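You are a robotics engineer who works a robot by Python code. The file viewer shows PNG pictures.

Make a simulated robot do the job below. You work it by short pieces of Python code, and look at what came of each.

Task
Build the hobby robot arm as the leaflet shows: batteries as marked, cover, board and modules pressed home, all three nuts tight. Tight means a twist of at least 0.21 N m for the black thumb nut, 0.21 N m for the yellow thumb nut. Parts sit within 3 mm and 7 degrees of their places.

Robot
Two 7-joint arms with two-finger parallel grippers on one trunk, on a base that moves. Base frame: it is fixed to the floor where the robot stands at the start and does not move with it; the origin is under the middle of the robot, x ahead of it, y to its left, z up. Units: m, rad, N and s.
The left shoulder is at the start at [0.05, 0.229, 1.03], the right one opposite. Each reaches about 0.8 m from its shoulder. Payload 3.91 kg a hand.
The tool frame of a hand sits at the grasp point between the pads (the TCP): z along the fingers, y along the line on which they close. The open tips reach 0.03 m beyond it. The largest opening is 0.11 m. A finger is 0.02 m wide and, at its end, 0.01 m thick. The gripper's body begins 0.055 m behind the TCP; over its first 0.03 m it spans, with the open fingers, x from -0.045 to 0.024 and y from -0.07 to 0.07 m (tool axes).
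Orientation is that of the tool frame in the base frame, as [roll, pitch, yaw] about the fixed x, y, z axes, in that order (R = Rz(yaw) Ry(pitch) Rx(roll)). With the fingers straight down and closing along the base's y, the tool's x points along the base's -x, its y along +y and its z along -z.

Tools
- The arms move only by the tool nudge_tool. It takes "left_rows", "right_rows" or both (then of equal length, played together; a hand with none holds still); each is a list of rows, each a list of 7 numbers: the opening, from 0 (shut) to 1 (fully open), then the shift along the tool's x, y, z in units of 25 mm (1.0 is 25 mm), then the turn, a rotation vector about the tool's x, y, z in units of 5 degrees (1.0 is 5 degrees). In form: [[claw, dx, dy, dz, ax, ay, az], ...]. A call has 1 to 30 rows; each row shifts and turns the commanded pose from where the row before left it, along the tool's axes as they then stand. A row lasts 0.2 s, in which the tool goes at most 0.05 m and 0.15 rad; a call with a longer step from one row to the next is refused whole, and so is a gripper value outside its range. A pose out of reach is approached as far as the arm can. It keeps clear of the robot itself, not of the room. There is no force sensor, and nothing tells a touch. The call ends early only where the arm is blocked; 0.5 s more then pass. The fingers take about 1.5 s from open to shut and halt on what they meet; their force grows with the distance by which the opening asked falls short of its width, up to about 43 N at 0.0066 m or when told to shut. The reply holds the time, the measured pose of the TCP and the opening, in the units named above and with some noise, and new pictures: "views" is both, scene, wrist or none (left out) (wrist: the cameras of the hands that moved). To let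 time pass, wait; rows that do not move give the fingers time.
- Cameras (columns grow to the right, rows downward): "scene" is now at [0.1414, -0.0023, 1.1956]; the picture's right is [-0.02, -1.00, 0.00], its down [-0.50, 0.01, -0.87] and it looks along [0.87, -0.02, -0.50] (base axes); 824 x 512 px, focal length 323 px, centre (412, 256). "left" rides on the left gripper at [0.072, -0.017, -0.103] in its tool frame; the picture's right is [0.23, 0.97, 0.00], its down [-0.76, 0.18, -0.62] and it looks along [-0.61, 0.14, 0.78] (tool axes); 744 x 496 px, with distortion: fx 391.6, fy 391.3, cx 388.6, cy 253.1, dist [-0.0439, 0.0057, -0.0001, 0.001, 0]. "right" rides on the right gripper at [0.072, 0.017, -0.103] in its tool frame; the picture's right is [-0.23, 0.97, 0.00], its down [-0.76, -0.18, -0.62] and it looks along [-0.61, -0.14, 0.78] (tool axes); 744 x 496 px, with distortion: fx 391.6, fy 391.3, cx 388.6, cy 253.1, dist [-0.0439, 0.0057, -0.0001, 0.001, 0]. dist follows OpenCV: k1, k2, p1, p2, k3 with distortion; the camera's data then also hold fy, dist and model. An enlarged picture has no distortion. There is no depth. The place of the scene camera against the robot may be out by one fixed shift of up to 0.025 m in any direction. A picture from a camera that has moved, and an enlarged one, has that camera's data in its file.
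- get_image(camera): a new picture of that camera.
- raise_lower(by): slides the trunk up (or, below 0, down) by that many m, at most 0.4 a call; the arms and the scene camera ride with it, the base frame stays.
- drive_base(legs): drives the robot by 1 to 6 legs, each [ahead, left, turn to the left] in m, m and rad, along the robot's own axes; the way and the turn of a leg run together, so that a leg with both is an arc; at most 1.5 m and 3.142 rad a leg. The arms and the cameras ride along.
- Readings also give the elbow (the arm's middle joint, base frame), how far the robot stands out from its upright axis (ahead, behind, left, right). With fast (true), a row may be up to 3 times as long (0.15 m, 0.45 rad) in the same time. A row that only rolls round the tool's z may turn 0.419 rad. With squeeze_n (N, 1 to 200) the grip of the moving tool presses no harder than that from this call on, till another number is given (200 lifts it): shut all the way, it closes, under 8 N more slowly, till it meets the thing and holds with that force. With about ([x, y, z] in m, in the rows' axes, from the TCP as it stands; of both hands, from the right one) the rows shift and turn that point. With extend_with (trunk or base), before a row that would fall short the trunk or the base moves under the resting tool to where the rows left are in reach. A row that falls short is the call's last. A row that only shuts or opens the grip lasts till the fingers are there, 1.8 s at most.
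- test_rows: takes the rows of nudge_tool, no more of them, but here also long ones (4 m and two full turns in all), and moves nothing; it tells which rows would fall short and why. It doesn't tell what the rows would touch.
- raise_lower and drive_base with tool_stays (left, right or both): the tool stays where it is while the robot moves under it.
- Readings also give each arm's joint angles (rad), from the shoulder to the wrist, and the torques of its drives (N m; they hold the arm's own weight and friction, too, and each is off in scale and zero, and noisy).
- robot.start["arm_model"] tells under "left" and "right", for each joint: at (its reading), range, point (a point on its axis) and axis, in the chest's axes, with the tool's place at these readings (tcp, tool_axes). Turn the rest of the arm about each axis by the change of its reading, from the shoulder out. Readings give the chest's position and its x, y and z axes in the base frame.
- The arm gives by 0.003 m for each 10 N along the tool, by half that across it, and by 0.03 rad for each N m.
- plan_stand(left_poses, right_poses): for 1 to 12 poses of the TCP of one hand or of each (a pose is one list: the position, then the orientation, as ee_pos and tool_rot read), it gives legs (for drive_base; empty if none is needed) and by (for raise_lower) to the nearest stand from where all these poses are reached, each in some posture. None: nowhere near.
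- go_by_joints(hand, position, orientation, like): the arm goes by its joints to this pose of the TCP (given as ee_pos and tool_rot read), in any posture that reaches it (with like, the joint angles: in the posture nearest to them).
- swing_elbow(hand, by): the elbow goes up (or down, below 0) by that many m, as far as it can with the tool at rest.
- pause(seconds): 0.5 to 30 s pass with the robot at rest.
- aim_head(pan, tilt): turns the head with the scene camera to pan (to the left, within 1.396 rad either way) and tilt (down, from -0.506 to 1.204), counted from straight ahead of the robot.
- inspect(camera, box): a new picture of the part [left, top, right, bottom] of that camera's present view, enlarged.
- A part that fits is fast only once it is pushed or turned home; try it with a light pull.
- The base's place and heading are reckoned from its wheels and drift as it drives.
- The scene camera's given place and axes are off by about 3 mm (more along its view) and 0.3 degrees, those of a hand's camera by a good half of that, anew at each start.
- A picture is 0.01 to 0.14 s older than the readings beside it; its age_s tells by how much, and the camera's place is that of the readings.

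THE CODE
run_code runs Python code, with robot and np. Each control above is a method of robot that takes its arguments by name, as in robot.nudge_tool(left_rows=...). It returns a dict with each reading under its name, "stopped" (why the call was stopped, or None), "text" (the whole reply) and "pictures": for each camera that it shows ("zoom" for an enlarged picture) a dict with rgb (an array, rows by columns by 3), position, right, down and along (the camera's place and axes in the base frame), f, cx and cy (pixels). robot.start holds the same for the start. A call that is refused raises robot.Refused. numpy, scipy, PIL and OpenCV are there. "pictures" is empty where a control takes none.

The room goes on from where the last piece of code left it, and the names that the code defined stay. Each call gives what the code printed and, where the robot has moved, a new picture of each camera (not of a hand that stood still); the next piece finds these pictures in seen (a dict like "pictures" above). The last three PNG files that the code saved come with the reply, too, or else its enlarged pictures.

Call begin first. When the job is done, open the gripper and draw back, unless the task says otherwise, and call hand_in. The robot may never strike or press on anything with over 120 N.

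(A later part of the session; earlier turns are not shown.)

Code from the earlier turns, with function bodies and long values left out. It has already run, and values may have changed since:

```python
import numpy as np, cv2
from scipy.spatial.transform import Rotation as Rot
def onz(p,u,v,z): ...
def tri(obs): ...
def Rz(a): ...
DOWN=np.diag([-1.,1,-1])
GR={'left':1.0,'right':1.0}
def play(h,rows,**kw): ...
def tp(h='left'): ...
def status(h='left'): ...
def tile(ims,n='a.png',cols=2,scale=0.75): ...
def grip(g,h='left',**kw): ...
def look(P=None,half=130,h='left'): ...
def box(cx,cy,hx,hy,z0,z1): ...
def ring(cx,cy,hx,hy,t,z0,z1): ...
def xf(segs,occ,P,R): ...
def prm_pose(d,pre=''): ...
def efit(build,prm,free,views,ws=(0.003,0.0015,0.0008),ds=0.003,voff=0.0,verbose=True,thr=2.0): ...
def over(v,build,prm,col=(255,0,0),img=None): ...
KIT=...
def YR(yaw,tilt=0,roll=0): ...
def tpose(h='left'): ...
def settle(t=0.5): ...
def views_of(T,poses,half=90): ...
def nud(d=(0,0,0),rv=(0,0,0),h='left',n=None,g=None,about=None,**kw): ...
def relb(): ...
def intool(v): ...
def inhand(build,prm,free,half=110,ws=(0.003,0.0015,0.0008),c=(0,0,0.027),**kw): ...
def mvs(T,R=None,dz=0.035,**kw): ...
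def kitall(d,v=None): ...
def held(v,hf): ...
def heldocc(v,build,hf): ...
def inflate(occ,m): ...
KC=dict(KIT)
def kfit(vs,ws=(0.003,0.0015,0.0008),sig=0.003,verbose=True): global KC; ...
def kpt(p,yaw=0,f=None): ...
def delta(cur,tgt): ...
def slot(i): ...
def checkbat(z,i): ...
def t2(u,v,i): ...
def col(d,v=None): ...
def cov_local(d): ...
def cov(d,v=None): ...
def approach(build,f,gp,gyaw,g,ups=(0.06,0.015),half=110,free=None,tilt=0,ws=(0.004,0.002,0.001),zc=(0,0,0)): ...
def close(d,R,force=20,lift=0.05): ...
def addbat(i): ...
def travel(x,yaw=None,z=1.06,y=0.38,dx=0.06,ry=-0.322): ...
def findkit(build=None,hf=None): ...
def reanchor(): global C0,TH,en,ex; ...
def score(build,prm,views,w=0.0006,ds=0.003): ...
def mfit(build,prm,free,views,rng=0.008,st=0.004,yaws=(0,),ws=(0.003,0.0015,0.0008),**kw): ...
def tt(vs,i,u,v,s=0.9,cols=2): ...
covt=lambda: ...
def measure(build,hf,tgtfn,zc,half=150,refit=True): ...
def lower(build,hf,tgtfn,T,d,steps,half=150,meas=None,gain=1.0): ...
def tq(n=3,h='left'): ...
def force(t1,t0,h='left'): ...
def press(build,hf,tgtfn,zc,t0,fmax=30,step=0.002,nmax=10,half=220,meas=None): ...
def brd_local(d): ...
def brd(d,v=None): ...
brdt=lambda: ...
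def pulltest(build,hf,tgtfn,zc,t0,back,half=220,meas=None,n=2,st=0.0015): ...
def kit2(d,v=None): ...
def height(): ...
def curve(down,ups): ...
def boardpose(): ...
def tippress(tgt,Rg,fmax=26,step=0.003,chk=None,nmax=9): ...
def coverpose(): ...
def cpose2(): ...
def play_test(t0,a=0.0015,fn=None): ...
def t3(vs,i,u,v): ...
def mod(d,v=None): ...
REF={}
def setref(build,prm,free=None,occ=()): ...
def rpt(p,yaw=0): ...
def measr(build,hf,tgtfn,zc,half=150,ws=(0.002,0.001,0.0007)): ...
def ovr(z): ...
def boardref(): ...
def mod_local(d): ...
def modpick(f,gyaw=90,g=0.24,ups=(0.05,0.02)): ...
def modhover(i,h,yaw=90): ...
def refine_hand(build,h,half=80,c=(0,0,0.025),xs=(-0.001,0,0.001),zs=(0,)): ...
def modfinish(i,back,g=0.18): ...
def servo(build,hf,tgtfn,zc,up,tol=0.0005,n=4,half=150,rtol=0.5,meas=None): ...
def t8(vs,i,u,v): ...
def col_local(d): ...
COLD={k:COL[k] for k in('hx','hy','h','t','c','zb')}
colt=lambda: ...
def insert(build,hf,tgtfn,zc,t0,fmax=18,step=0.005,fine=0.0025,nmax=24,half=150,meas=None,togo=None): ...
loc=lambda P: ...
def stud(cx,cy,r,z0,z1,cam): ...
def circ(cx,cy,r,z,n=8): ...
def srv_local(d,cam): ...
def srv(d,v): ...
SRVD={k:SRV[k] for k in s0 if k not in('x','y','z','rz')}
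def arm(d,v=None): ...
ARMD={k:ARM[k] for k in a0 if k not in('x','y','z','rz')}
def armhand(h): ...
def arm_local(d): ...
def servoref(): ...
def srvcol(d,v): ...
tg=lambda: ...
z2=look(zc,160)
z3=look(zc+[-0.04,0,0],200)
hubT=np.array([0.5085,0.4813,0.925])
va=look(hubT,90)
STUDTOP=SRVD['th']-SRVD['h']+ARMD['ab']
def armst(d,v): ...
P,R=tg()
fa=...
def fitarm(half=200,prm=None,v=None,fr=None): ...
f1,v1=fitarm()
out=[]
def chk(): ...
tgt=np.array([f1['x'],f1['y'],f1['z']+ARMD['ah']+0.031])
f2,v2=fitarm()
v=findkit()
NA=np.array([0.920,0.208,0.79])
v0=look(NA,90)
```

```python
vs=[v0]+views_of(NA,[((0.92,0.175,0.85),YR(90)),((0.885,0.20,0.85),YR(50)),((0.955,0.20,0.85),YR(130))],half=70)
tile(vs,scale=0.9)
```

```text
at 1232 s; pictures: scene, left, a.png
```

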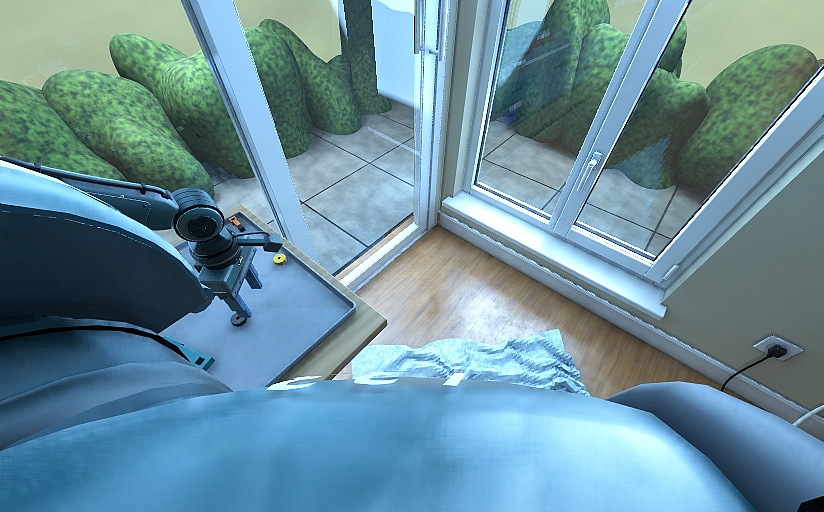

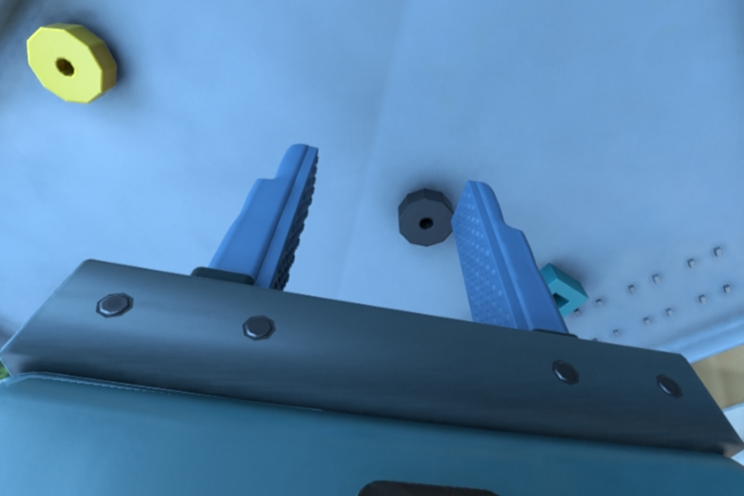

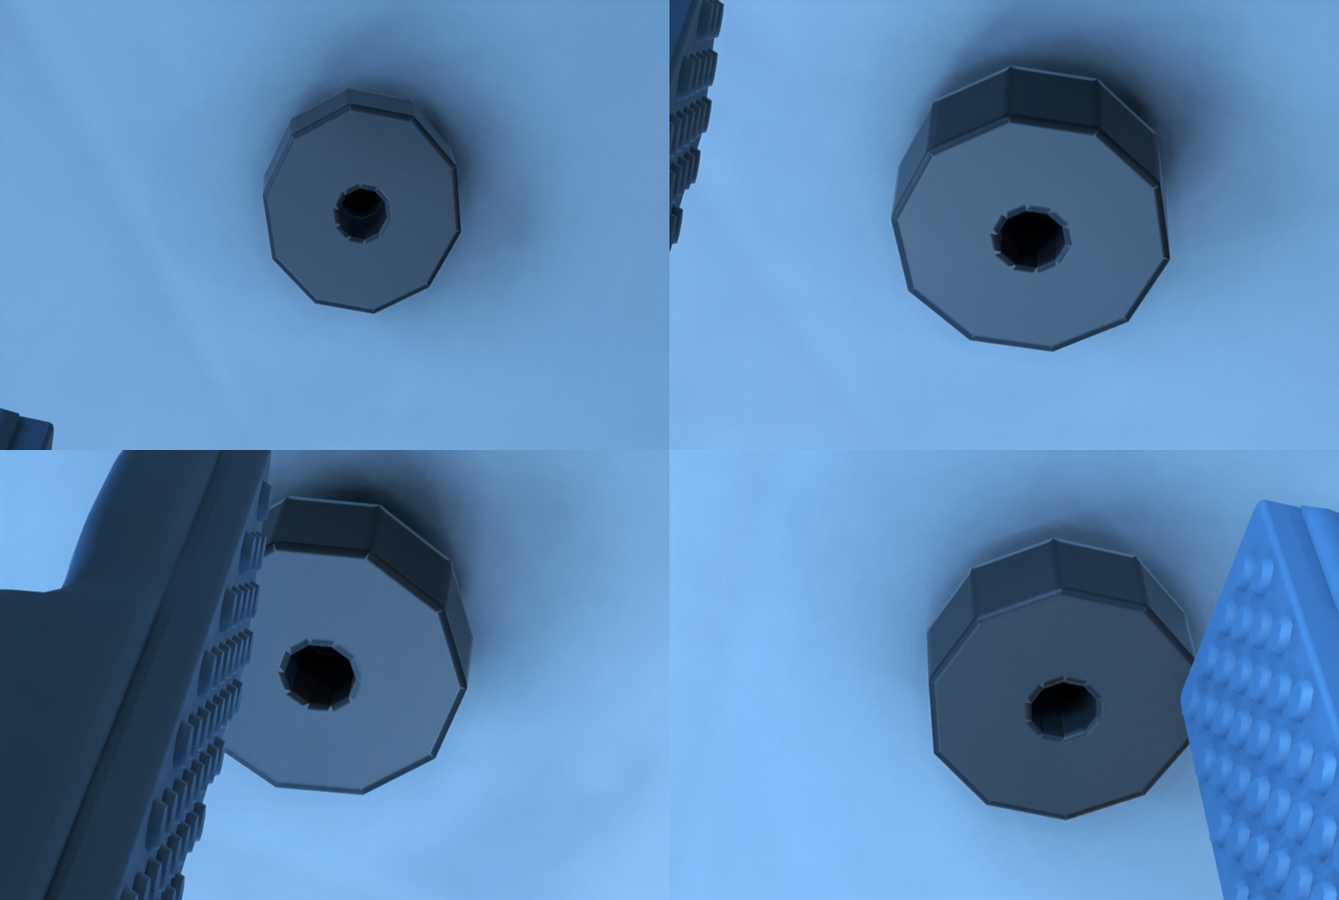

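```python
c,e=tri([tt(vs,0,362,213),tt(vs,1,1031,238),tt(vs,2,319,675),tt(vs,3,1064,709)]);print(c,e)
cs=[onz(*tt(vs,1,u,v),c[2]) for u,v in[(1008,118),(1097,130),(1158,187),(1168,259),(1128,321),(1053,350),(970,339),(908,290),(892,220),(929,152)]]
for p in cs: print(round(np.linalg.norm((p-c)[:2])*1000,1),round(np.degrees(np.arctan2(*(p-c)[1::-1]))%36,1))
def poly(a,z,n=10):
    r=a/np.cos(np.pi/n);p=[np.array([r*np.cos(t),r*np.sin(t),z]) for t in (np.arange(n+1)+0.5)*2*np.pi/n];return list(zip(p[:-1],p[1:]))
def nut_local(d):
    """origin: centre of the underside; a flat faces +x"""
    a=d['a'];segs=poly(a-0.0002,d['h']-0.0002)+poly(a,0.0004)+[(p,p+[0,0,d['h']-0.001]) for p,q in poly(a,0.0005)]+poly(d['o'],d['h']-0.0003)
    occ=[(Rz(t)@np.array([(a+d['o'])/2,0,d['h']/2]),Rz(t),np.array([(a-d['o'])/2,a*np.tan(np.pi/10),d['h']/2])) for t in np.arange(10)*np.pi/5]
    occ=[(Rz(t)@np.array([(a*0.97+d['o']+0.0015)/2,0,d['h']/2-0.0002]),Rz(t),np.array([(a*0.97-d['o']-0.0015)/2,a*np.tan(np.pi/10)*0.97,d['h']/2-0.0002])) for t in np.arange(10)*np.pi/5]
    return segs,occ
def nut(d,v=None): return xf(*nut_local(d),*prm_pose(d))
rz0=np.radians(np.mean([np.degrees(np.arctan2(*(p-c)[1::-1]))%36 for p in cs])-18)
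fn=efit(nut,dict(x=c[0],y=c[1],z=c[2]-0.011,rz=rz0,a=0.0138,h=0.011,o=0.0033),dict(x=0.002,y=0.002,z=0.003,rz=0.05,a=0.001,h=0.003,o=0.0005),vs,ws=(0.002,0.001,0.0006),ds=0.0015,voff=0.0006)
tile([over(w,nut,fn) for w in fn['_views']],scale=0.8)
```

```text
[0.9181 0.2031 0.7981] [0.0004, 0.0004, 0.0002, 0.0002]
13.5 5.2
13.4 4.4
13.3 2.6
13.5 1.8
13.9 1.6
14.0 2.1
14.3 2.5
14.4 3.6
14.1 5.3
13.9 5.2
fit 327/358 med 0.10 | x=918.00(0.32) y=203.19(0.43) z=788.31(0.87) rz=-14.52(0.51) a=13.29(0.07) h=10.17(0.27) o=3.21(0.09)
at 1232 s; pictures: a.png
```

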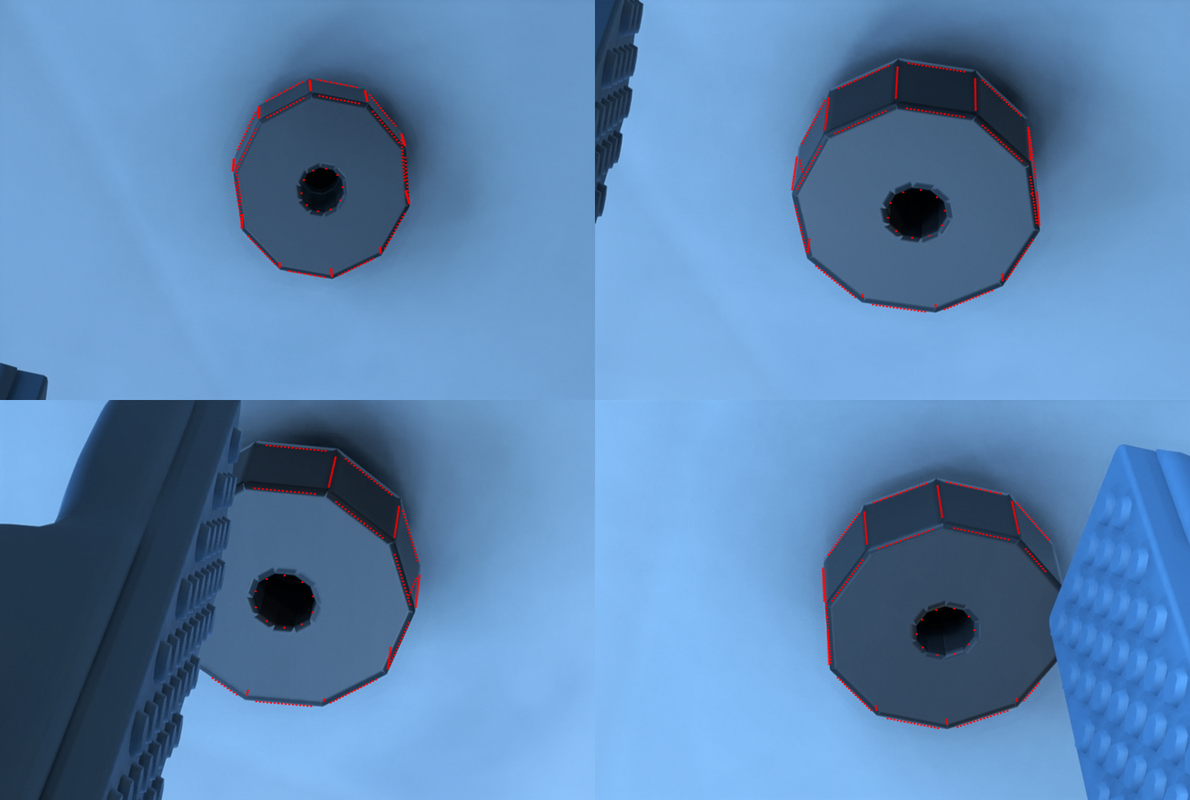

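```python
NUTD={k:fn[k] for k in('a','h','o')}
f0=dict(NUTD,x=fn['x'],y=fn['y'],z=fn['z'],rz=fn['rz']+np.radians(36))
f,d,R,ims=approach(nut,f0,(0,0,0.0335),90,0.36,ups=(0.03,0.008),half=70,ws=(0.003,0.0015,0.0008),zc=(0,0,0.005),free=dict(x=0.002,y=0.002,z=0.002,rz=0.04))
print(d);status();tile(ims)
```

```text
fit 51/54 med 0.08 | x=917.64(0.26) y=203.53(0.35) z=788.03(0.93) rz=21.61(1.13)
fit 52/54 med 0.07 | x=917.46(0.25) y=203.15(0.36) z=787.60(0.83) rz=21.62(1.12)
[ 0.0001 -0.0002 -0.0076]
left T [0.9168 0.2033 0.8286] yaw 111.57 z [-0.002  -0.0019 -1.    ] open 0.0398 q [0.73, 1.709, -1.593, 1.936, 1.314, -0.737, 2.086] clear (array([0.227, 0.219, 0.326]), array([0.719, 0.213, 1.245])) chest 1.2279
at 1235 s; pictures: scene, left, a.png
```

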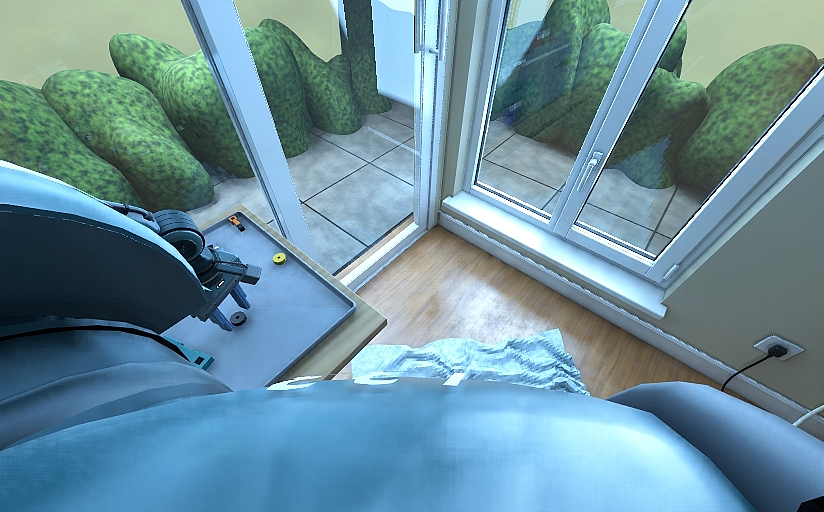

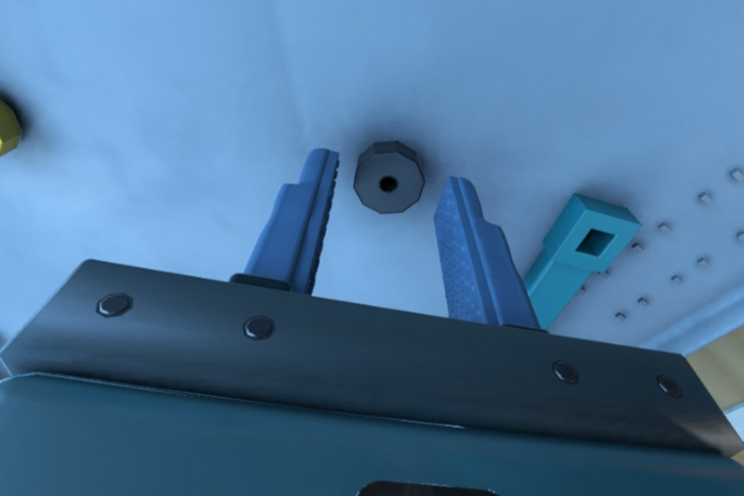

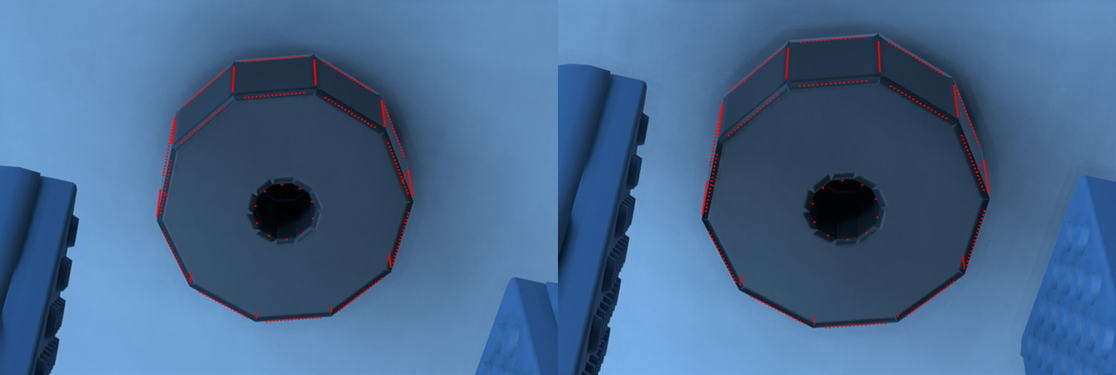

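```python
close(d+[0,0,-0.0004],R,force=25,lift=0.05)
hn,vi=inhand(nut,dict(NUTD,x=0,y=0,z=-0.0335,rz=-np.pi/2),dict(x=0.0015,y=0.0005,z=0.0015,rz=0.02,rx=0.01,ry=0.02),half=70,ws=(0.002,0.001,0.0006),c=(0,0,0.028),ds=0.0012)
hn,im=refine_hand(nut,hn,half=70,c=(0,0,0.028))
tile([over(vi,nut,hn),im])
```

```text
opening 0.027 0.027 [0.9173 0.2051 0.8706]
fit 72/84 med 0.08 | x=-0.22(0.35) y=-0.12(0.17) z=-32.64(0.62) rz=-89.65(0.78) rx=0.05(0.52) ry=-0.61(0.88)
in hand [ -0.49  -0.24 -32.18] [  0.1  -0.6 -89.6] 0.83 66 68
at 1239 s; pictures: scene, left, a.png
```

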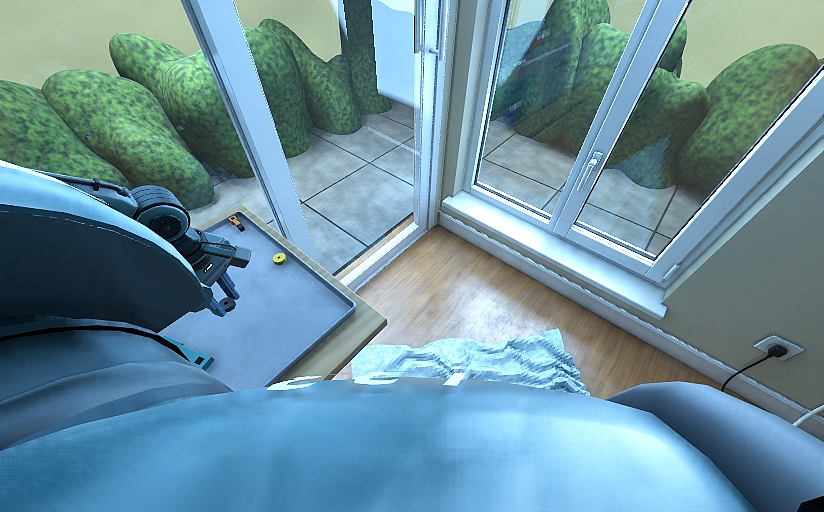

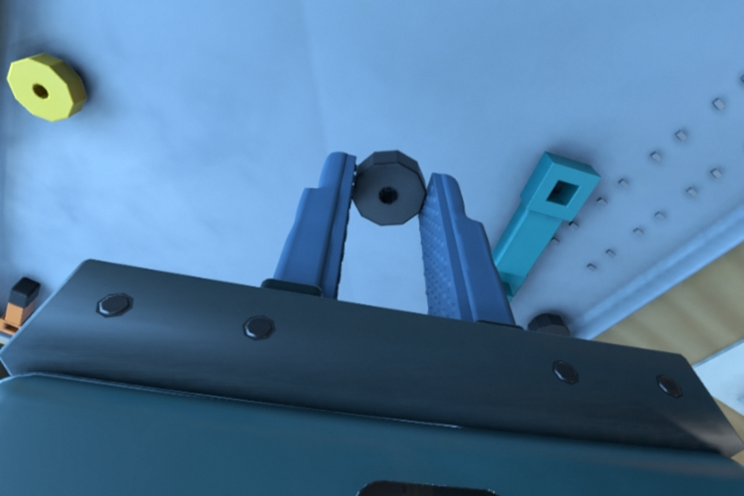

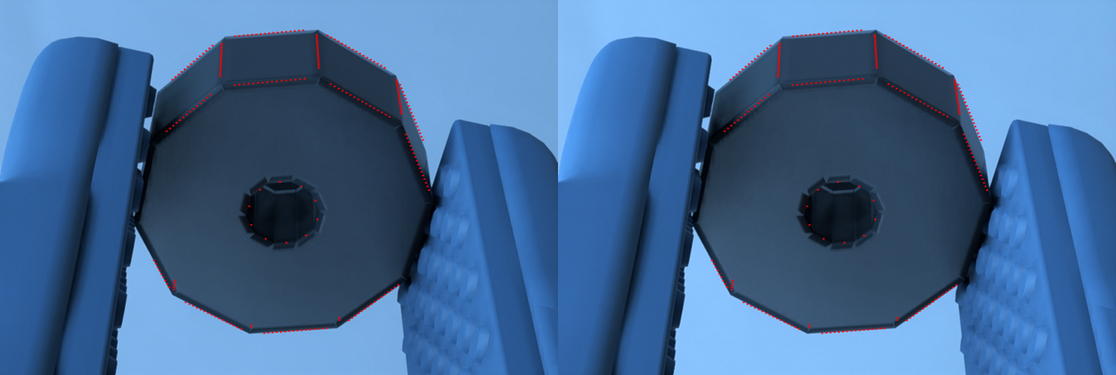

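```python
P,R=tpose();vi=intool(look(P+R@np.array((0,0,0.028)),70))
hn=efit(nut,dict(hn,x=0.0001,y=-0.00005,z=-0.0333,rx=0,ry=0),dict(x=0.0006,y=0.0003,z=0.0002,rz=0.01,a=0.0003),[vi],ws=(0.001,0.0006,0.0004),ds=0.0012)
travel(0.45,yaw=90,z=1.07,y=0.40)
v=findkit(nut,hn);reanchor()
def armcol(d,v):
    """servo+column as before, with the drooping white arm on it"""
    P,R=prm_pose(d);cam=R.T@(v['position']-P)
    a,b=srv_local(d,cam);c,e=xf(*col_local(COLD),np.array([0,0,-0.0705]),np.eye(3))
    s=ring(0,0,KIT['shx'],KIT['shy'],0.005,-0.07,-0.026)
    g,h=xf(*arm_local(ARMD),np.array([d.get('ax',0),d.get('ay',0),d['az']]),Rot.from_euler('xyz',[0,d['ary'],np.pi+d.get('arz',0)]).as_matrix())
    return xf(a+c+g,b+e+s+h,P,R)
P,R=kpt((KIT['sx'],KIT['sy'],0.070))
setref(armcol,dict(SRVD,x=P[0],y=P[1],z=P[2],rz=KC['rz'],az=0.0398,ary=np.radians(2.3),ax=0,ay=0,arz=0),free=dict(x=0.002,y=0.002,z=0.001,rz=0.01,az=0.0004,ary=0.01,ax=0.0003,ay=0.0003,arz=0.005))
zc=P+[0,0,0.06]
mvs((P[0],P[1]-0.02,1.03),YR(120));mvs((P[0],P[1],1.005),YR(140));settle()
def tgn():
    P,R=rpt((0,0,SRVD['th']));Rh=tpose()[1]@DOWN@prm_pose(hn)[1];return P,Rz(np.arctan2(Rh[1,0],Rh[0,0]))
z,cur,d,rv=measr(nut,hn,tgn,zc,130)
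print(REF['prm']);status()
tile([over(v,kitall,KC),ovr(z),z['rgb'],z['full']])
```

```text
fit 80/84 med 0.05 | x=0.14(0.14) y=-0.02(0.10) z=-33.29(0.20) rz=-89.56(0.49) a=13.41(0.08)
travel q [0.93, 2.007, -1.182, 1.401, 1.857, -1.41, 0.791]
drive None dt 2.3 [ 0.4502 -0.3296  0.    ] 0.2027516092959012
fit 301/371 med 0.18 | x=427.91(0.05) y=429.92(0.05) z=804.36(0.14) rz=0.94(0.03)
robot at [ 0.4452 -0.326   0.    ] 0.20157859637012665
ref 437/547 [506.6 481.1 873.5] 0.48 | to go [ -0.94   1.43 -28.27] [-0.   0.2  0.1] | slip [ 0.1 -0.1 -0.2] [ 0.1 -0.  -0. ] (88/108)
{'hx': np.float64(0.019737600407986305), 'hy': np.float64(0.009885430449676151), 'h': np.float64(0.04337847865550606), 'zb': np.float64(0.002836215691754737), 'ox': 0, 'b': np.float64(0.006003089047073394), 'bh': np.float64(0.055979944274445054), 'r': np.float64(0.002878879789827518), 'rt': np.float64(0.0019999062646470635), 'th': np.float64(0.07113035401182947), 'x': np.float64(0.5066241178938043), 'y': np.float64(0.48105642882112104), 'z': np.float64(0.873466151223126), 'rz': np.float64(0.008328717603643173), 'az': np.float64(0.0397263827288617), 'ary': np.float64(0.04930495716659765), 'ax': np.float64(0.0001866262738093622), 'ay': np.float64(-7.712638055211744e-05), 'arz': np.float64(0.0014812767287871403)}
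left T [0.5068 0.4799 1.0064] yaw 140.1 z [ 0.0031  0.0021 -1.    ] open 0.027 q [0.841, 1.7, -1.176, 0.855, 1.861, -1.381, 1.389] clear (array([0.191, 0.189, 0.271]), array([0.377, 0.211, 1.248])) chest 1.2279
at 1252 s; pictures: scene, right, left, a.png
```

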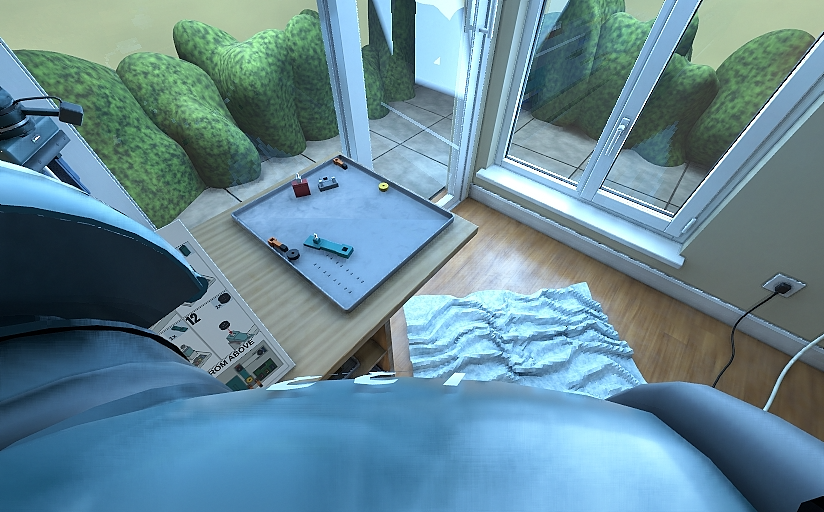

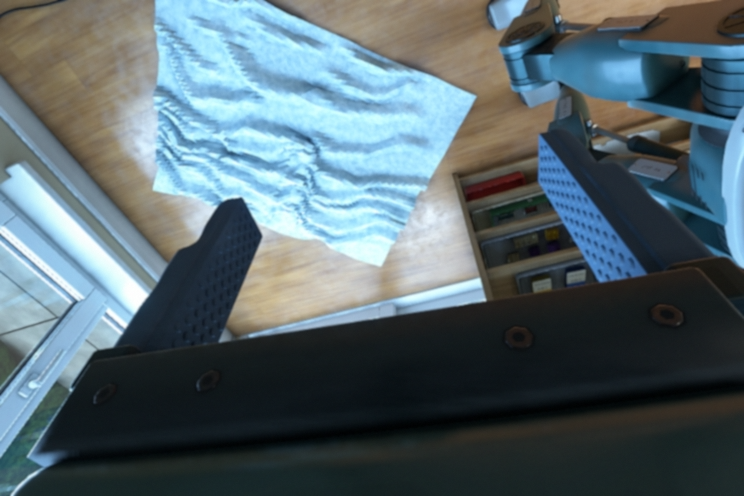

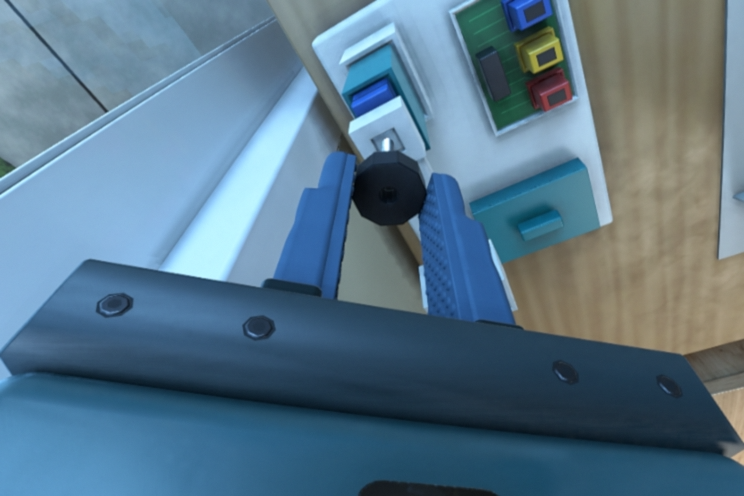

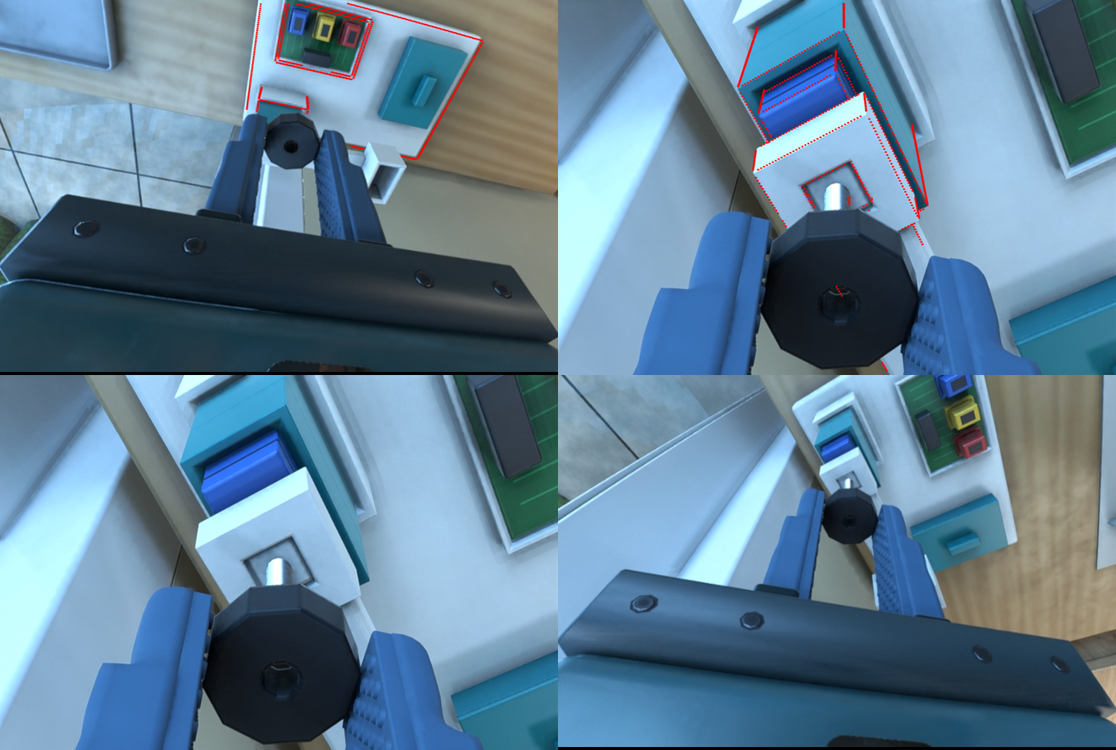

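```python
z,cur,d,rv=servo(nut,hn,tgn,zc,0.010,half=130,meas=measr,tol=0.0004)
t0=tq(4)
zs,d=lower(nut,hn,tgn,zc,d,(0.005,0.002),half=130,gain=0.6,meas=measr)
print(force(tq(),t0))
tile([ovr(z),ovr(zs[-1]),zs[-1]['rgb'],zs[-1]['full']])
```

```text
ref 436/548 [506.6 481.1 873.3] 0.42 | to go [ -0.96   1.45 -28.41] [-0.   0.2  0.1] | slip [ 0.1 -0.1 -0.2] [ 0.1 -0.  -0. ] (86/108)
ref 404/493 [506.3 481.1 873.8] 0.52 | to go [ 0.26 -0.42 -9.66] [0.  0.1 0. ] | slip [ 0.  -0.1 -0.2] [ 0.1 -0.  -0.1] (88/108)
ref 413/494 [506.2 481.2 873.7] 0.49 | to go [ 0.19 -0.47 -9.59] [ 0.   0.1 -0.1] | slip [ 0.  -0.1 -0.1] [ 0.1 -0.  -0.1] (88/108)
ref 409/488 [507.6 481.3 872.7] 0.4 | to go [ 0.45  0.73 -9.67] [0.  0.2 0. ] | slip [ 0.  -0.1 -0.1] [ 0.1 -0.  -0. ] (88/108)
ref 388/459 [507.7 481.2 872.8] 0.42 | to go [-0.26 -0.07 -5.47] [0.  0.2 0. ] | slip [-0.  -0.1 -0.1] [ 0.1 -0.  -0. ] (88/108)
ref 388/448 [506.7 480.9 873.1] 0.46 | to go [-0.1  -0.13 -2.6 ] [ 0.   0.2 -0. ] | slip [ 0.  -0.1 -0.1] [ 0. -0. -0.] (93/108)
[ 0.0298  0.2614 -0.3032]
at 1262 s; pictures: scene, left, a.png
```

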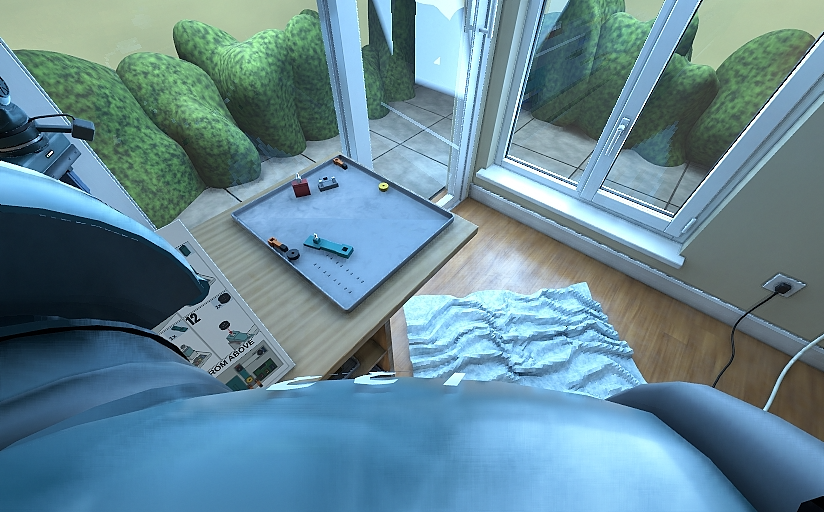

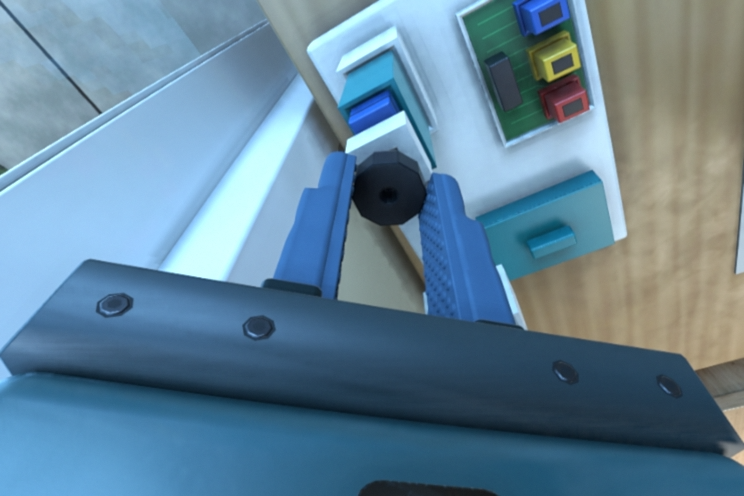

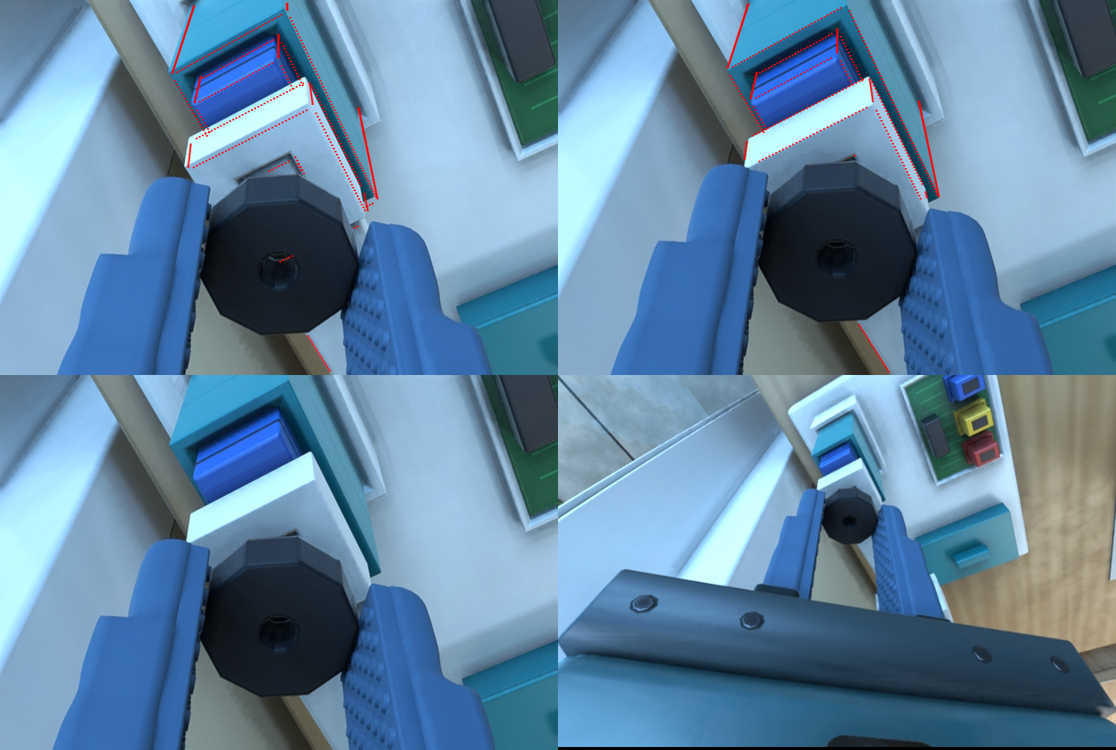

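```python
HUBZ=SRVD['h']+ARMD['ah']-ARMD['ab']
def tgn():
    P,R=rpt((0,0,HUBZ));Rh=tpose()[1]@DOWN@prm_pose(hn)[1];return P,Rz(np.arctan2(Rh[1,0],Rh[0,0]))
z,tot,F=insert(nut,hn,tgn,zc,t0,fmax=4,step=0.003,fine=0.002,half=130,togo=0.017,meas=measr,nmax=12)
tile([ovr(z),z['rgb'],look(zc,60),z['full']])
```

```text
pushed 3.0 F [ 0.3 -0.  -0.8] ref 386/443 [507.6 481.1 873.1] 0.42 | to go [  0.02  -0.15 -13.88] [-0.   0.2 -0. ] | slip [ 0.1 -0.1 -0.2] [ 0.1 -0.  -0. ] (96/108)
pushed 6.0 F [-0.1  0.2 -1.1] ref 379/434 [506.5 480.4 872.7] 0.49 | to go [  0.03  -0.24 -10.79] [ 0.1  0.1 -0. ] | slip [ 0.1 -0.1 -0.1] [ 0. -0. -0.] (90/108)
pushed 9.0 F [-0.3  0.1 -0.3] ref 382/435 [507.7 481.  873. ] 0.57 | to go [ 0.34 -0.25 -8.06] [ 0.   0.2 -0.1] | slip [ 0.  -0.1 -0.1] [ 0.1  0.  -0. ] (96/108)
pushed 12.0 F [ 0.4 -0.2  4.4] ref 377/435 [507.5 481.2 872.5] 0.58 | to go [ 0.39 -0.18 -7.94] [-0.1  0.2 -0. ] | slip [ 0.1 -0.1 -0.1] [ 0. -0.  0.] (99/108)
at 1268 s; pictures: scene, left, a.png
```

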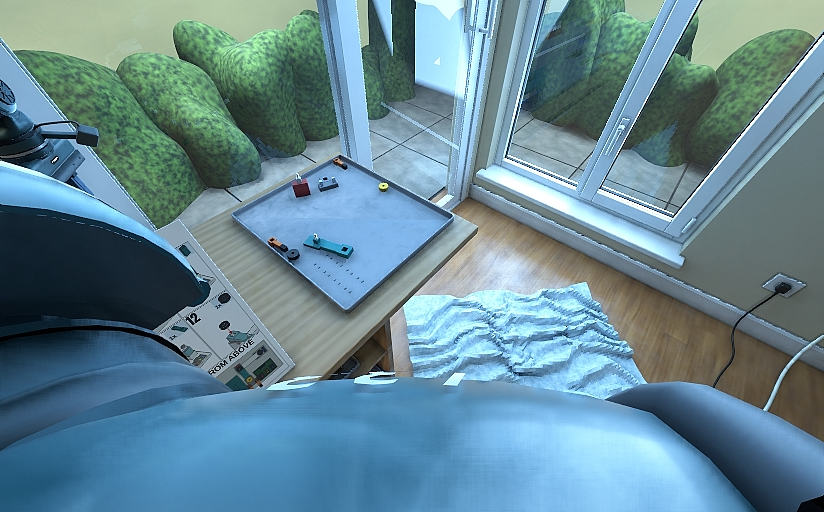

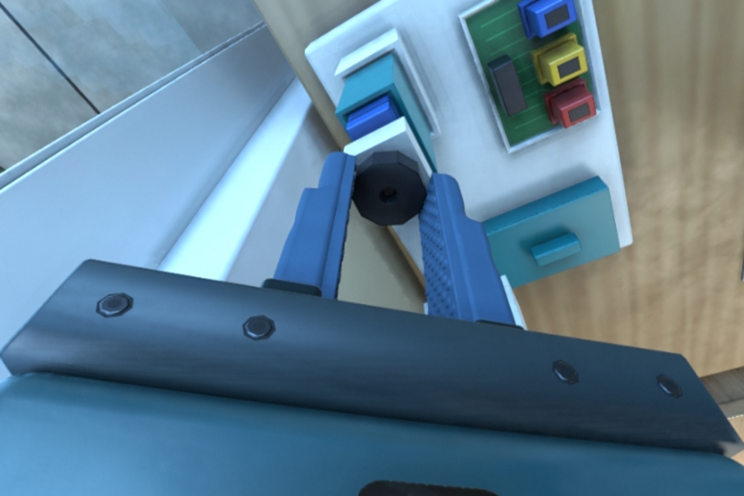

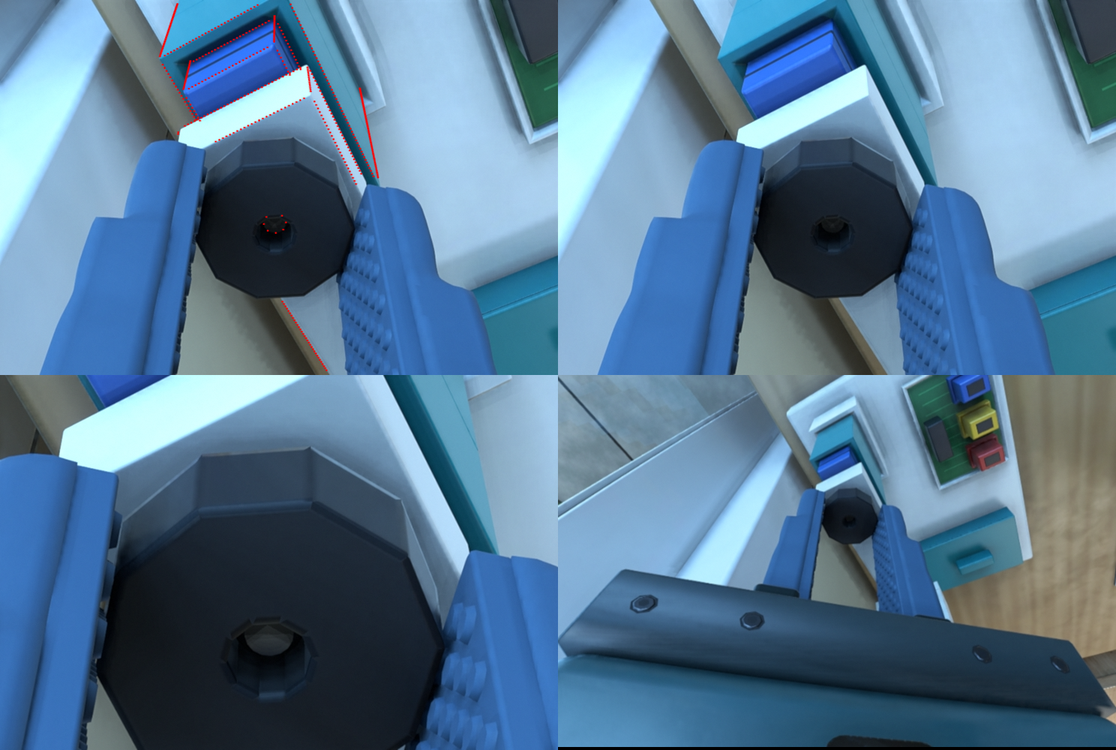

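```python
def roll(deg,dz=0,h='left',per=6):
    n=int(max(1,np.ceil(abs(deg)/per)));return play(h,[[GR[h],0,0,dz/n/0.025,0,0,deg/n/5]]*n)
def hyaw():
    R=tpose()[1]@DOWN;return np.degrees(np.arctan2(R[1,0],R[0,0]))
print('t0',t0.round(2),'now',tq(3).round(2),hyaw())
ims=[]
for i in range(6):
    roll(18);t=tq(3);print('yaw',round(hyaw(),1),'j7',t[6].round(3),'F',force(t,t0).round(1),end=' ')
    z,cur,d,rv=measr(nut,hn,tgn,zc,130);ims.append(ovr(z))
status()
tile([ims[1],ims[3],ims[5],z['full']])
```

```text
t0 [ 3.16 11.58  4.02 -1.9   0.04  0.13  0.  ] now [ 1.98 10.02  2.75 -1.53  0.04  0.15  0.  ] 140.04069702991842
yaw 122.0 j7 0.03 F [ 0.4 -0.   5.3] ref 489/575 [507.6 480.9 873.3] 0.39 | to go [ 0.52 -0.47 -7.5 ] [-0.1  0.4  0.1] | slip [ 0.  -0.1 -0.1] [ 0.1 -0.   0. ] (90/108)
yaw 104.2 j7 -0.02 F [ 0.7 -0.1  5.1] ref 557/702 [507.2 480.3 873.3] 0.17 | to go [ 0.33 -0.43 -7.8 ] [-0.2  0.2  0.1] | slip [-0.  -0.2 -0.1] [0.2 0.  0. ] (92/108)
yaw 86.0 j7 -0.023 F [ 0.5 -0.3  5.4] ref 535/626 [507.2 480.9 873. ] 0.29 | to go [ 0.3  -0.47 -7.87] [-0.1  0.4 -0. ] | slip [-0.  -0.2 -0. ] [0.2 0.  0.1] (89/108)
yaw 68.1 j7 0.01 F [ 0.6 -0.4  4.8] ref 496/606 [506.3 481.2 873.2] 0.35 | to go [ 0.03 -0.55 -7.85] [-0.   0.4  0. ] | slip [ 0.4 -0.1 -0.3] [-0.4 -0.   0.1] (92/108)
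yaw 50.1 j7 0.03 F [ 0.8 -0.6  5.3] ref 388/500 [506.  480.7 872.8] 0.28 | to go [-0.03 -0.4  -8.17] [-0.1  0.6 -0. ] | slip [ 0.4 -0.1 -0.3] [-0.3 -0.  -0.1] (91/106)
yaw 32.0 j7 -0.007 F [ 0.7 -0.5  5.4] ref 323/386 [506.4 480.8 872.1] 0.43 | to go [-0.18 -0.38 -8.01] [-0.1  0.5  0. ] | slip [ 0.4 -0.1 -0.3] [-0.3 -0.   0. ] (91/106)
left T [0.5058 0.4817 0.9698] yaw 32.03 z [ 0.0106  0.     -0.9999] open 0.027 q [0.798, 1.658, -1.262, 0.812, 1.951, -1.281, -0.534] clear (array([0.18 , 0.176, 0.275]), array([0.387, 0.215, 1.237])) chest 1.2267
at 1284 s; pictures: scene, left, a.png
```

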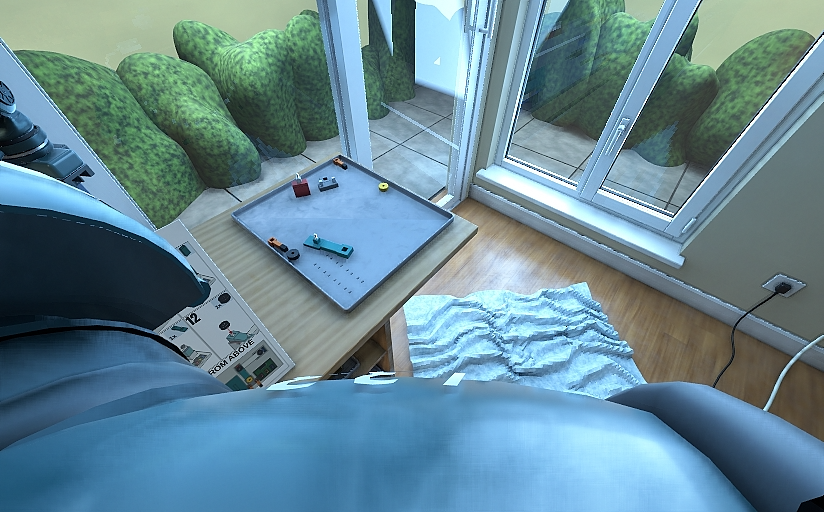

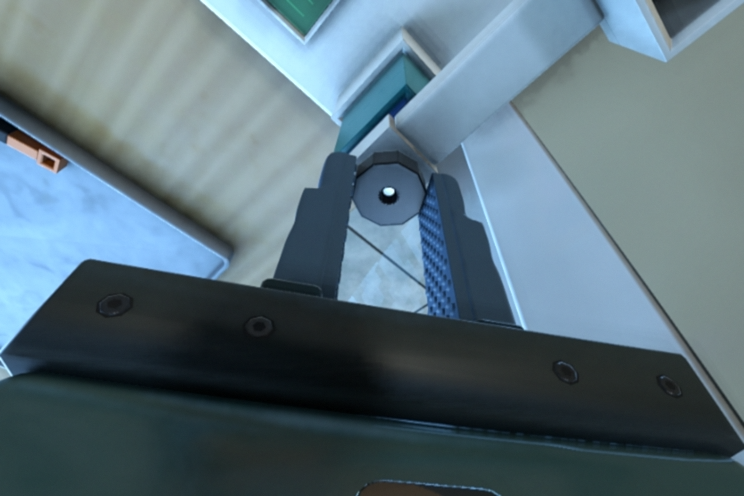

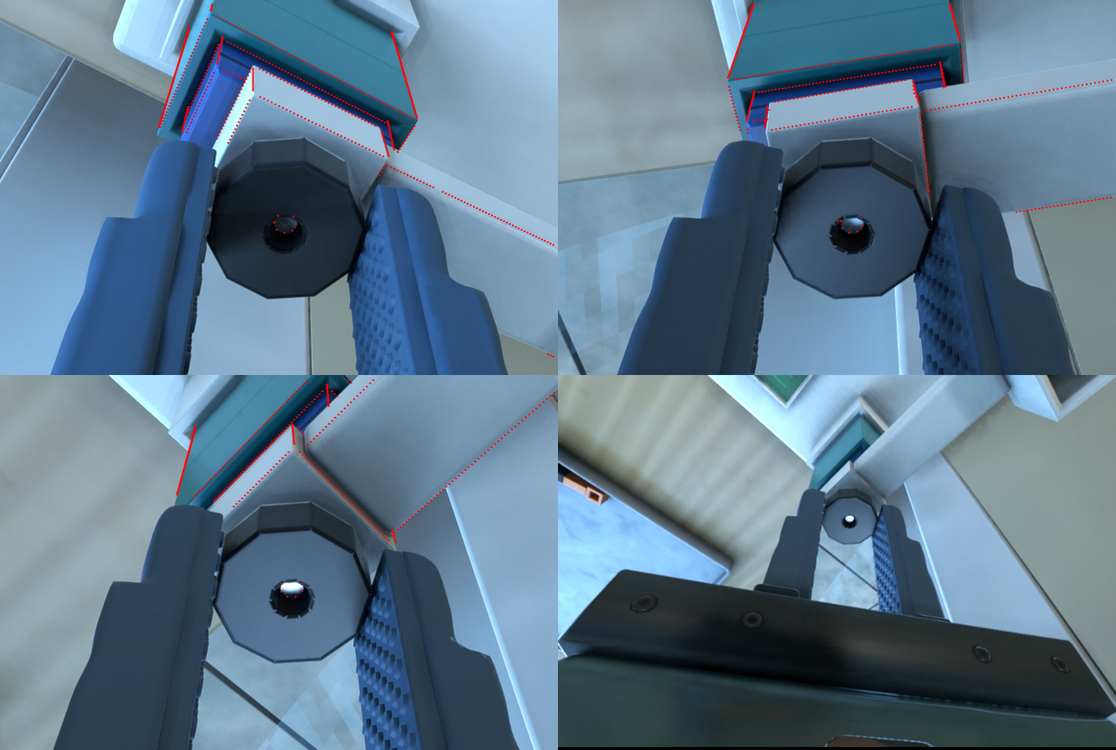

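```python
LOG=[];TOT=[108]
def nlog(tag='',n=3,half=130):
    t=tq(n);F=force(t,t0);print(tag,'tot',TOT[0],'yaw',round(hyaw(),1),'j7',t[6].round(3),'F',F.round(1),'z',round(tp()[2]*1000,1),end=' ')
    z,cur,d,rv=measr(nut,hn,tgn,zc,half);LOG.append((TOT[0],t[6],F,d));return z,t,F,d
roll(18);TOT[0]+=18;z,t,F,d=nlog()
roll(0,-0.0025);print(force(tq(2),t0))
grip(0.34);settle();za=look(zc,70)
roll(-144,per=12);settle();zb=look(zc,70);print(force(tq(2),t0));status()
tile([z,za,zb,zb['full']])
```

```text
tot 126 yaw 14.1 j7 0.01 F [ 0.6 -0.4  5.1] z 969.7 ref 218/266 [506.2 481.1 871.7] 0.58 | to go [-0.09 -0.1  -7.84] [-0.2  0.5 -0. ] | slip [ 0.4 -0.1 -0.3] [-0.3 -0.1  0. ] (95/108)
[0.5914 0.0264 0.2494]
[ 0.9338 -0.0565 -1.4279]
left T [0.5077 0.4807 0.9697] yaw 158.03 z [ 0.0049  0.0041 -1.    ] open 0.037 q [0.695, 1.663, -1.178, 0.819, 1.967, -1.272, 1.669] clear (array([0.182, 0.178, 0.274]), array([0.388, 0.215, 1.239])) chest 1.2267
at 1293 s; pictures: scene, left, a.png
```

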